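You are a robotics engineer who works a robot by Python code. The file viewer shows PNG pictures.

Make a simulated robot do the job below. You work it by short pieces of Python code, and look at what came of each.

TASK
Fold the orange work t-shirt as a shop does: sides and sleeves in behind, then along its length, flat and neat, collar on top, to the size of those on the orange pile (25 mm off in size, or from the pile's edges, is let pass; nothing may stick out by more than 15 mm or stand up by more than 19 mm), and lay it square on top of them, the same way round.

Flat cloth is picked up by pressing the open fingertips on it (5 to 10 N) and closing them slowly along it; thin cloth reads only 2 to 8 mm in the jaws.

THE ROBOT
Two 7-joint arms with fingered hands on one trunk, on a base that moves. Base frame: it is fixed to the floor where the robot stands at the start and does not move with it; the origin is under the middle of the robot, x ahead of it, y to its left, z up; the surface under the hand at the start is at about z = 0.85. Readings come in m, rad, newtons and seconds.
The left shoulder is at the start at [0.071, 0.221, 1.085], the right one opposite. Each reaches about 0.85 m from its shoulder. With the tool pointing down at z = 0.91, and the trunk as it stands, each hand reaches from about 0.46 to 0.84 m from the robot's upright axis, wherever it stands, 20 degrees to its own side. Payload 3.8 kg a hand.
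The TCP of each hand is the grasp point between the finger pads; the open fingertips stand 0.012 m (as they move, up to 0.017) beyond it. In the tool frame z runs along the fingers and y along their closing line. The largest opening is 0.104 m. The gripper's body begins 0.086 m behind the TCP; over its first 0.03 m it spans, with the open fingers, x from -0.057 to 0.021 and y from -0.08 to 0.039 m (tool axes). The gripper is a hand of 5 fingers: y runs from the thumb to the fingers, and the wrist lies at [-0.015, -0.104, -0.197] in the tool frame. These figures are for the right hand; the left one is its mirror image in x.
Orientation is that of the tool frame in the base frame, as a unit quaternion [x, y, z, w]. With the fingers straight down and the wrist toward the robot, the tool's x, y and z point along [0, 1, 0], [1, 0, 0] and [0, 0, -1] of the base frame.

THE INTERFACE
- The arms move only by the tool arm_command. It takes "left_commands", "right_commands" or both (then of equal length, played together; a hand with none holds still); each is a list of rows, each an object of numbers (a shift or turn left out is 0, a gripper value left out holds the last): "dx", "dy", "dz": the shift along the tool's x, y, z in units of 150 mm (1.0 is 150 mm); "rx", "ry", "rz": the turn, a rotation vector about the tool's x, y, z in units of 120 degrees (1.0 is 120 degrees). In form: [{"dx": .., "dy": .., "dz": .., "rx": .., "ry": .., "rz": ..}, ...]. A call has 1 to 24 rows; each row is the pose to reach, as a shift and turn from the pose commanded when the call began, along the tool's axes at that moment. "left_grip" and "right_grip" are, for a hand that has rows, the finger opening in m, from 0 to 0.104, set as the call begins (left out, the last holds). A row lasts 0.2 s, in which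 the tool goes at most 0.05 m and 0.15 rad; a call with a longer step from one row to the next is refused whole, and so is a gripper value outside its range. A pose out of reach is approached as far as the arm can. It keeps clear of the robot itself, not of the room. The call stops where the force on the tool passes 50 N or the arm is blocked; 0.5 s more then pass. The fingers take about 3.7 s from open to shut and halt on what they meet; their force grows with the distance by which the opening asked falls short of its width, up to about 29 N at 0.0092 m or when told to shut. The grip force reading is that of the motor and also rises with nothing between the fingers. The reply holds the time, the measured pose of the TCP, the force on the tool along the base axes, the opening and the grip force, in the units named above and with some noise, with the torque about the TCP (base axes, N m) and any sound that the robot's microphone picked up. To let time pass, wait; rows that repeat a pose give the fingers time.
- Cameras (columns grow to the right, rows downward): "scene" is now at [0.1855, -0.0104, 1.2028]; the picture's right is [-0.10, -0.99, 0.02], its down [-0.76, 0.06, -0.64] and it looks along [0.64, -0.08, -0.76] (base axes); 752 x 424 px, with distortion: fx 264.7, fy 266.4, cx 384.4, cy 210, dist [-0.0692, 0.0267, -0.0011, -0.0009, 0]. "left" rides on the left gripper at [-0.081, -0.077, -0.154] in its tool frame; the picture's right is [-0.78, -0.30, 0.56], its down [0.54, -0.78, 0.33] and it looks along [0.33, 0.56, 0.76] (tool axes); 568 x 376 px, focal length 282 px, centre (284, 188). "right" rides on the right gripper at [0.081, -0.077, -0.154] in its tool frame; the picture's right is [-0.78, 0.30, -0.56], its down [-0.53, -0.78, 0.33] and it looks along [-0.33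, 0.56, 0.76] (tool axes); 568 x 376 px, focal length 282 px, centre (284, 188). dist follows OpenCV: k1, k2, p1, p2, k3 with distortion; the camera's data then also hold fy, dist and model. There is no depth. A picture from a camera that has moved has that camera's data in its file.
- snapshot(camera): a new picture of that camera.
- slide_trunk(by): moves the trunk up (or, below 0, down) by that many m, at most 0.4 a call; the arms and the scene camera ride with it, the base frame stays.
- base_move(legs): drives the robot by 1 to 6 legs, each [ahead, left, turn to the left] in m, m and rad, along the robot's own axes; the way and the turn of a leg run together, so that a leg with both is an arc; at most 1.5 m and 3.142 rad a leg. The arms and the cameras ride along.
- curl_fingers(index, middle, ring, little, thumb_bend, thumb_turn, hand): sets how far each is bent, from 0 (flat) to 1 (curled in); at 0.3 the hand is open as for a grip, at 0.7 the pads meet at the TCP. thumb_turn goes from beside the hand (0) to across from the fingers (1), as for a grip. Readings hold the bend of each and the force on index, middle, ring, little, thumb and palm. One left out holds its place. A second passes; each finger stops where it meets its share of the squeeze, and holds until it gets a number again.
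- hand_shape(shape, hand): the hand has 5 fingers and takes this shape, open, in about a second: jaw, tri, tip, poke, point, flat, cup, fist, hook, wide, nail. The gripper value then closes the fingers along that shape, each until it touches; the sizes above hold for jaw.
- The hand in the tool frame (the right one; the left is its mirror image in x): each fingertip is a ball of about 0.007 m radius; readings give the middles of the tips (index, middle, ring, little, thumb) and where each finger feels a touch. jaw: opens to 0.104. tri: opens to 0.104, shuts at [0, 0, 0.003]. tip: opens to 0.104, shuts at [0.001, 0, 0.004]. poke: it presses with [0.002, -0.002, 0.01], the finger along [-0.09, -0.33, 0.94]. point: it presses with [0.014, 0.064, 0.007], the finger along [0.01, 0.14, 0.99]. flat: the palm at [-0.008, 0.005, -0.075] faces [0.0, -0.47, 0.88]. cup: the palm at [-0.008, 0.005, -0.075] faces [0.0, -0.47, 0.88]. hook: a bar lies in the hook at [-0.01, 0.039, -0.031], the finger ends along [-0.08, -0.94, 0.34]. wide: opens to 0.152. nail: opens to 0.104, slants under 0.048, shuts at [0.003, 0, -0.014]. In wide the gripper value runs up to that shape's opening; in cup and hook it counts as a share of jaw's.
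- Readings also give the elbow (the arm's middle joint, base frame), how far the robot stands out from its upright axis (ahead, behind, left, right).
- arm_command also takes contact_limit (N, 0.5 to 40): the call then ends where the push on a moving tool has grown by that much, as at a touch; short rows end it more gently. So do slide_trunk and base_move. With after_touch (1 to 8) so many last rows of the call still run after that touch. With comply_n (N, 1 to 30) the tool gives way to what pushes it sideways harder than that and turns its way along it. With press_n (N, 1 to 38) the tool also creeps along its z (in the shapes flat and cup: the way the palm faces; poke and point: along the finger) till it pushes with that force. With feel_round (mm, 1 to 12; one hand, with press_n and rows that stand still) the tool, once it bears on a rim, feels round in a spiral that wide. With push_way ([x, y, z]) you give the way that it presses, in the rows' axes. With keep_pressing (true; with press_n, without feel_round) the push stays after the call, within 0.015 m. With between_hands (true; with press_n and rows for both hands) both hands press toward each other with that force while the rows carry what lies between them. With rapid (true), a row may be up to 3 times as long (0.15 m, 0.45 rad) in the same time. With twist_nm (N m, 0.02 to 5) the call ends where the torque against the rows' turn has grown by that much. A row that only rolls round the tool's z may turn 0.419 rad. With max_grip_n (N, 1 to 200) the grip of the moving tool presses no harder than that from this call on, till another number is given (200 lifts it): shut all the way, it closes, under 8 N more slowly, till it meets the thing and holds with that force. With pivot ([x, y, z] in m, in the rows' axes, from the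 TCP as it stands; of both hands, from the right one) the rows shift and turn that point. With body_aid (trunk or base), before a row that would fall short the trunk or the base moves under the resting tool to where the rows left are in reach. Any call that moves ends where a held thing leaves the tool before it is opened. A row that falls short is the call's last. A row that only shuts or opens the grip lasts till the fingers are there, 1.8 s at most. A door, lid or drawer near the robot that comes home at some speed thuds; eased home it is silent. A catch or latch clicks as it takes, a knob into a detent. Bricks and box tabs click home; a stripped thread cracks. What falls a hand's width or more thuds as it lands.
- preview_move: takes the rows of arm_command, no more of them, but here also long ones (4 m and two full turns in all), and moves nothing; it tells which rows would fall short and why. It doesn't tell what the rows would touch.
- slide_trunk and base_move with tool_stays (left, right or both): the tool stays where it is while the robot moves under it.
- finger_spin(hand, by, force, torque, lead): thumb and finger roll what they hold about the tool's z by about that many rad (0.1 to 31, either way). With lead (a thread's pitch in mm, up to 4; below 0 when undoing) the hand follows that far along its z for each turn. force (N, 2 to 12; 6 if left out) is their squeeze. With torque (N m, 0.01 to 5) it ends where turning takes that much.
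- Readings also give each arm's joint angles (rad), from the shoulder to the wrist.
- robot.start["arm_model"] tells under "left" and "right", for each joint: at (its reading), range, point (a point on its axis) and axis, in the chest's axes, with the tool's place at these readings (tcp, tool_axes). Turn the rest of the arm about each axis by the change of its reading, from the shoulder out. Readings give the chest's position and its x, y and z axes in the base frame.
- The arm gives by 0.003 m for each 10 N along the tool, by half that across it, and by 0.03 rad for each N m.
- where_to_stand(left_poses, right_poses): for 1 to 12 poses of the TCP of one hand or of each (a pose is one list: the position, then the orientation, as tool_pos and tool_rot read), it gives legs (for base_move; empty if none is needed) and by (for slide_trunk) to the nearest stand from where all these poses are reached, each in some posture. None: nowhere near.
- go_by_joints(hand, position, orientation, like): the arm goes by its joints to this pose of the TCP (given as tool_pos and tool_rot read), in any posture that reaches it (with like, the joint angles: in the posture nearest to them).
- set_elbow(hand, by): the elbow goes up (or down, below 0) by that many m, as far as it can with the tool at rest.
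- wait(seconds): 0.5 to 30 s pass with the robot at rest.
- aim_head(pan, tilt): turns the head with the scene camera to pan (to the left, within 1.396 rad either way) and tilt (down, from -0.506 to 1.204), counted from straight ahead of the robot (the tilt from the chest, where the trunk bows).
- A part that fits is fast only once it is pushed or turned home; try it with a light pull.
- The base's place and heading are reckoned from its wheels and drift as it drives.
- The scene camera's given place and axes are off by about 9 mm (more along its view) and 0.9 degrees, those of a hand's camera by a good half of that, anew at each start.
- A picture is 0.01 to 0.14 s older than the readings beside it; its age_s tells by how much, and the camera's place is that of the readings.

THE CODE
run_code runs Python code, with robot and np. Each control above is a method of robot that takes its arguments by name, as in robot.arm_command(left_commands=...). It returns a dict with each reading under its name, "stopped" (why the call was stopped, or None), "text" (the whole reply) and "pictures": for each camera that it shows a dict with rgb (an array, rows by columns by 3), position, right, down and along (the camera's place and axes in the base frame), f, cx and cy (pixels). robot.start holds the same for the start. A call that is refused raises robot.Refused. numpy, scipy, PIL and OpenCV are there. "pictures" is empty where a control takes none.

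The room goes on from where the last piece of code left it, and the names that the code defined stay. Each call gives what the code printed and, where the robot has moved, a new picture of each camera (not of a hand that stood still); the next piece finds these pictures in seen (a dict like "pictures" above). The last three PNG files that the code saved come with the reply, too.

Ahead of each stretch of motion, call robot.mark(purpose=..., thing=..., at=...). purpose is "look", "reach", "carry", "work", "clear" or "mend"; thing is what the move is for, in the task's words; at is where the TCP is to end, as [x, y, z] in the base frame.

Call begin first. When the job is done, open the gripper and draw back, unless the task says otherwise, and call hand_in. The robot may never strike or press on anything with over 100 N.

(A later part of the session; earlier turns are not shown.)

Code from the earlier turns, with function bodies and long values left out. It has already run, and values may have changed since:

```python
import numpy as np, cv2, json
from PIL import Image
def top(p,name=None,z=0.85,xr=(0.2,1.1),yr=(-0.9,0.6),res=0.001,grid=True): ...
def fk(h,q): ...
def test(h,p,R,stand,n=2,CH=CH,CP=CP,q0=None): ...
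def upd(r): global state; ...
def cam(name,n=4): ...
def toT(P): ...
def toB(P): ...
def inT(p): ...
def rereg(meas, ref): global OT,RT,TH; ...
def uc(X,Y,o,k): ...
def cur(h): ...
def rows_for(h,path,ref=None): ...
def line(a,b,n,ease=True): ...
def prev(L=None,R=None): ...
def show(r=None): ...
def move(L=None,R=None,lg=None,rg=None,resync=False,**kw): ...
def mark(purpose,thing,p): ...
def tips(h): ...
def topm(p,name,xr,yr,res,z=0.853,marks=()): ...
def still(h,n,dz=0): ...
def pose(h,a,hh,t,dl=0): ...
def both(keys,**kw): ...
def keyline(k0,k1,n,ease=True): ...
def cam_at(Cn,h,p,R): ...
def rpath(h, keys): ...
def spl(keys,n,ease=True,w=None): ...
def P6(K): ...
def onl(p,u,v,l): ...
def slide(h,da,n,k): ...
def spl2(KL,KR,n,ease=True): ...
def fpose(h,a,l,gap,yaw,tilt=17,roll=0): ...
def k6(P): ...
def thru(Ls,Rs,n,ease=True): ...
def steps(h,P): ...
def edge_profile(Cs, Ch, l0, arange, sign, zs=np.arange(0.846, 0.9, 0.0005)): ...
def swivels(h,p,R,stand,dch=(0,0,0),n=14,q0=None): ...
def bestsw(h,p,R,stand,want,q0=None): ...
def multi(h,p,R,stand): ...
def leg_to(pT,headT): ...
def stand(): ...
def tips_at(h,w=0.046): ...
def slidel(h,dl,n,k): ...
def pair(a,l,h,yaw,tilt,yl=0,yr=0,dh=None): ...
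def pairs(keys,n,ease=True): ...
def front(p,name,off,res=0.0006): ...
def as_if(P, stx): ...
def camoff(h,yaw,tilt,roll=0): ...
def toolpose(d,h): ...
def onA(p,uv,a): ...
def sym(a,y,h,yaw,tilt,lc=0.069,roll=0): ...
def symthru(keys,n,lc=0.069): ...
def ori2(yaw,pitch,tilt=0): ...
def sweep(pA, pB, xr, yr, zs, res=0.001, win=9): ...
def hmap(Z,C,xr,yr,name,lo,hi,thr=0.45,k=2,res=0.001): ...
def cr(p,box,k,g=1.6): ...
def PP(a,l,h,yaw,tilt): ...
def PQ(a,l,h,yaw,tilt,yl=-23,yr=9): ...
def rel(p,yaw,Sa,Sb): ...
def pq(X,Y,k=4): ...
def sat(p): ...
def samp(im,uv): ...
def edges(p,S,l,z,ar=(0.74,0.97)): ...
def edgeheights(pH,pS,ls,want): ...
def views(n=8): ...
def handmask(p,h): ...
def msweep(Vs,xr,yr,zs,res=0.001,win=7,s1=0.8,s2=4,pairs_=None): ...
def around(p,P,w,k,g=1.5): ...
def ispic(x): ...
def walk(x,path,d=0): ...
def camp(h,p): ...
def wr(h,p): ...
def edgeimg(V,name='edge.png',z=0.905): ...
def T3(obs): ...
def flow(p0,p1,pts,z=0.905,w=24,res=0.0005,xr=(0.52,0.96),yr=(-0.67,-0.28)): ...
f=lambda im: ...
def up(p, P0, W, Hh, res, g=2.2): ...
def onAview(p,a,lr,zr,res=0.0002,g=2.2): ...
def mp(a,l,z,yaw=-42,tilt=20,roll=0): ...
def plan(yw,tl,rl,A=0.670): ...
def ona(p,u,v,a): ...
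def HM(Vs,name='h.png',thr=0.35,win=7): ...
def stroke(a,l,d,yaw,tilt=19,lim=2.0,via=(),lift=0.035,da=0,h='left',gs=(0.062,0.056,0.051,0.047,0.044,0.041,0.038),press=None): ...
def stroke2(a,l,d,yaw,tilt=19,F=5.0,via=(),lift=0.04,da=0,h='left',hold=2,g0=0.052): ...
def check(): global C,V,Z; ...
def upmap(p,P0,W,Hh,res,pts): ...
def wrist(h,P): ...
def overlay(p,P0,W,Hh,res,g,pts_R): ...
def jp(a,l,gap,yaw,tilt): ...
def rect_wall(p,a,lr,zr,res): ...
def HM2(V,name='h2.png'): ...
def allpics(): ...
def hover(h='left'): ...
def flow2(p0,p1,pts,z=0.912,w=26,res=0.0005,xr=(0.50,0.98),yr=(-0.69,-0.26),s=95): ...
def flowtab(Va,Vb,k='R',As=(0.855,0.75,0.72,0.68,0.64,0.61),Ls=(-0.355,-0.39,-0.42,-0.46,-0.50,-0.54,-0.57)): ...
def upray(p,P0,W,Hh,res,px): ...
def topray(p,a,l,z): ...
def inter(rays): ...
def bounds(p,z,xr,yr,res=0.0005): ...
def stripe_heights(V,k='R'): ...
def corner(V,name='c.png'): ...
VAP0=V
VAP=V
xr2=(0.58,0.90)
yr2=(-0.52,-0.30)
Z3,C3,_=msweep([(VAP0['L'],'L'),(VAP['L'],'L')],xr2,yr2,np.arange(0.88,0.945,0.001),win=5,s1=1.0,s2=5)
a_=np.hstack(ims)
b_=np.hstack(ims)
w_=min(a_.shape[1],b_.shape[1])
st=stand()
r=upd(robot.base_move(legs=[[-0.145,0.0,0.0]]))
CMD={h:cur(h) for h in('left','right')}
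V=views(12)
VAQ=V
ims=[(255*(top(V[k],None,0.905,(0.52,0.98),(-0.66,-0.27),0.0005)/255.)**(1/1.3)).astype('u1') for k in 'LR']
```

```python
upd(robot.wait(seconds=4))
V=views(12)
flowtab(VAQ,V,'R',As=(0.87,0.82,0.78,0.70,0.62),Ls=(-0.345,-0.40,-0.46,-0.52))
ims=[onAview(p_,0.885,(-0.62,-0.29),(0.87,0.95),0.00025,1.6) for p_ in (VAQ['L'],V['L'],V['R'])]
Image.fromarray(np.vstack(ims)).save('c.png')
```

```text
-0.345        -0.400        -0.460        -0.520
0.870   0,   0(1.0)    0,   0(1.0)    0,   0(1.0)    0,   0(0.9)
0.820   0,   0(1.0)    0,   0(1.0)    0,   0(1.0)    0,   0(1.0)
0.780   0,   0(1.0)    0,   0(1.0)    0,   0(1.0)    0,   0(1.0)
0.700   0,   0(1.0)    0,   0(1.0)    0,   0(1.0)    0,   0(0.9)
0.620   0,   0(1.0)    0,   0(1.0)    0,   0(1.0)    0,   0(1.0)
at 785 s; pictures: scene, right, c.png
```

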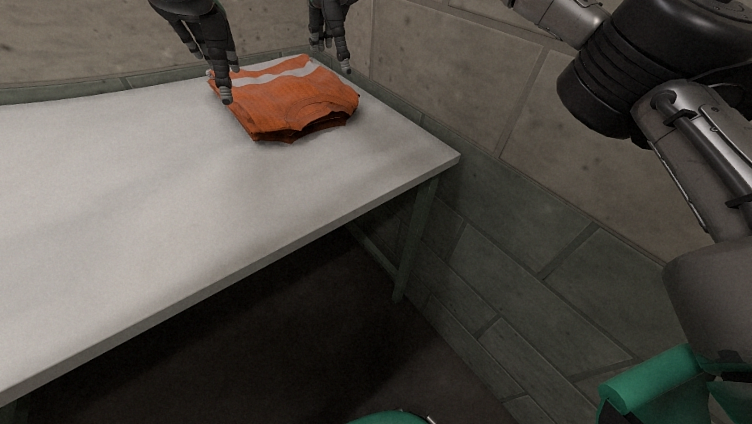

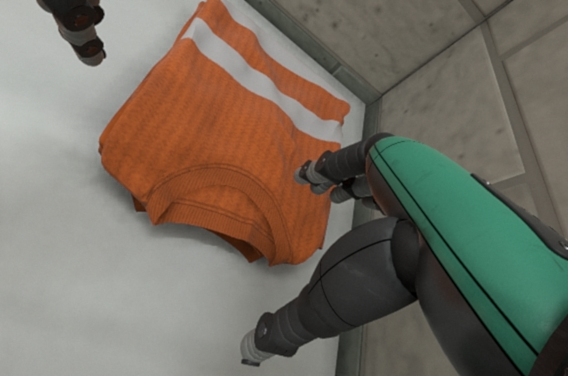

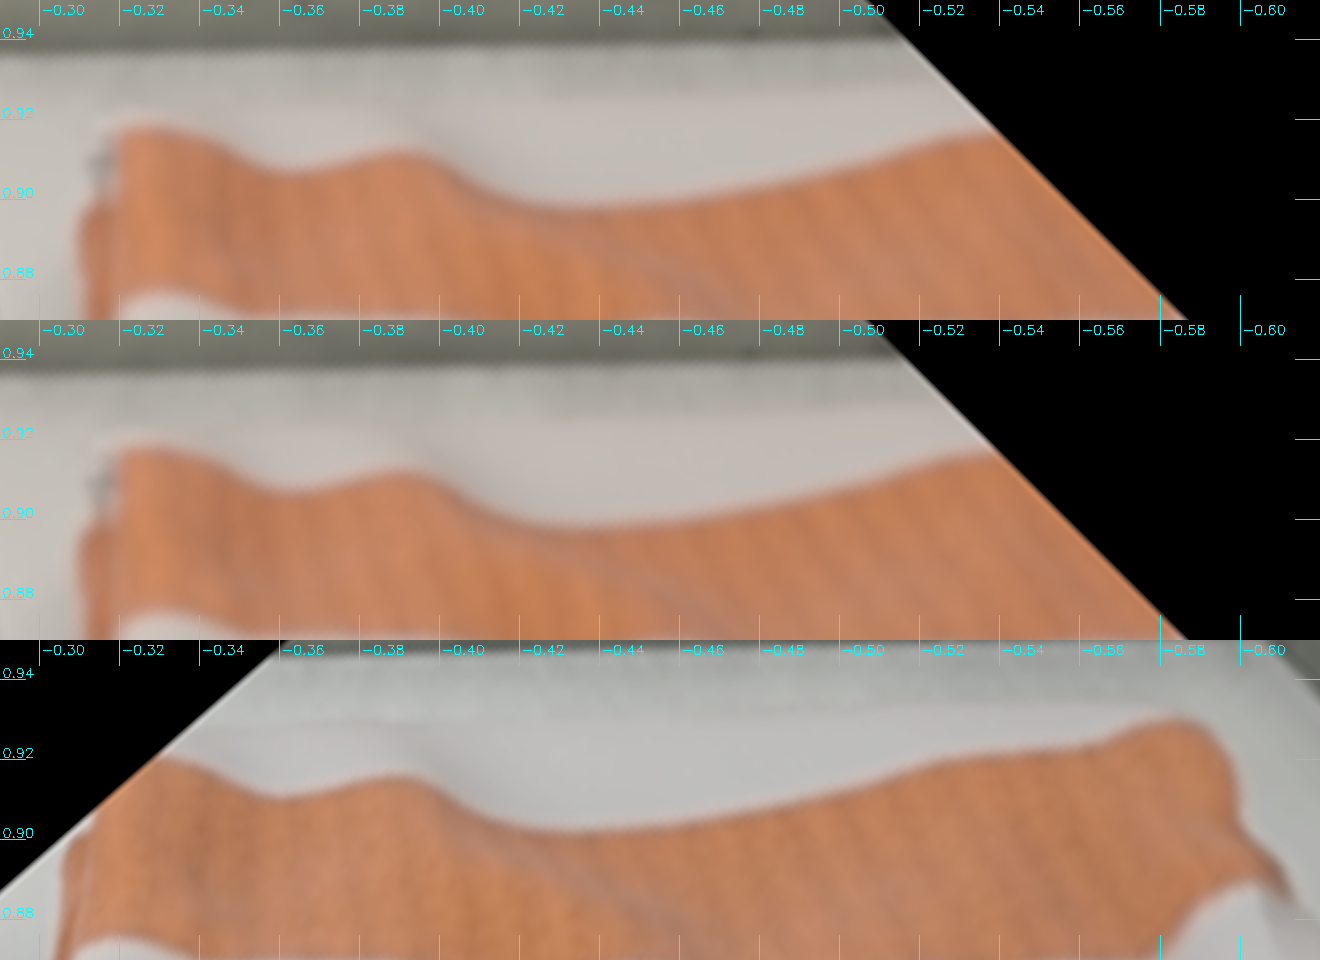

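Request:
hand_in()

```text
Handed in.
```

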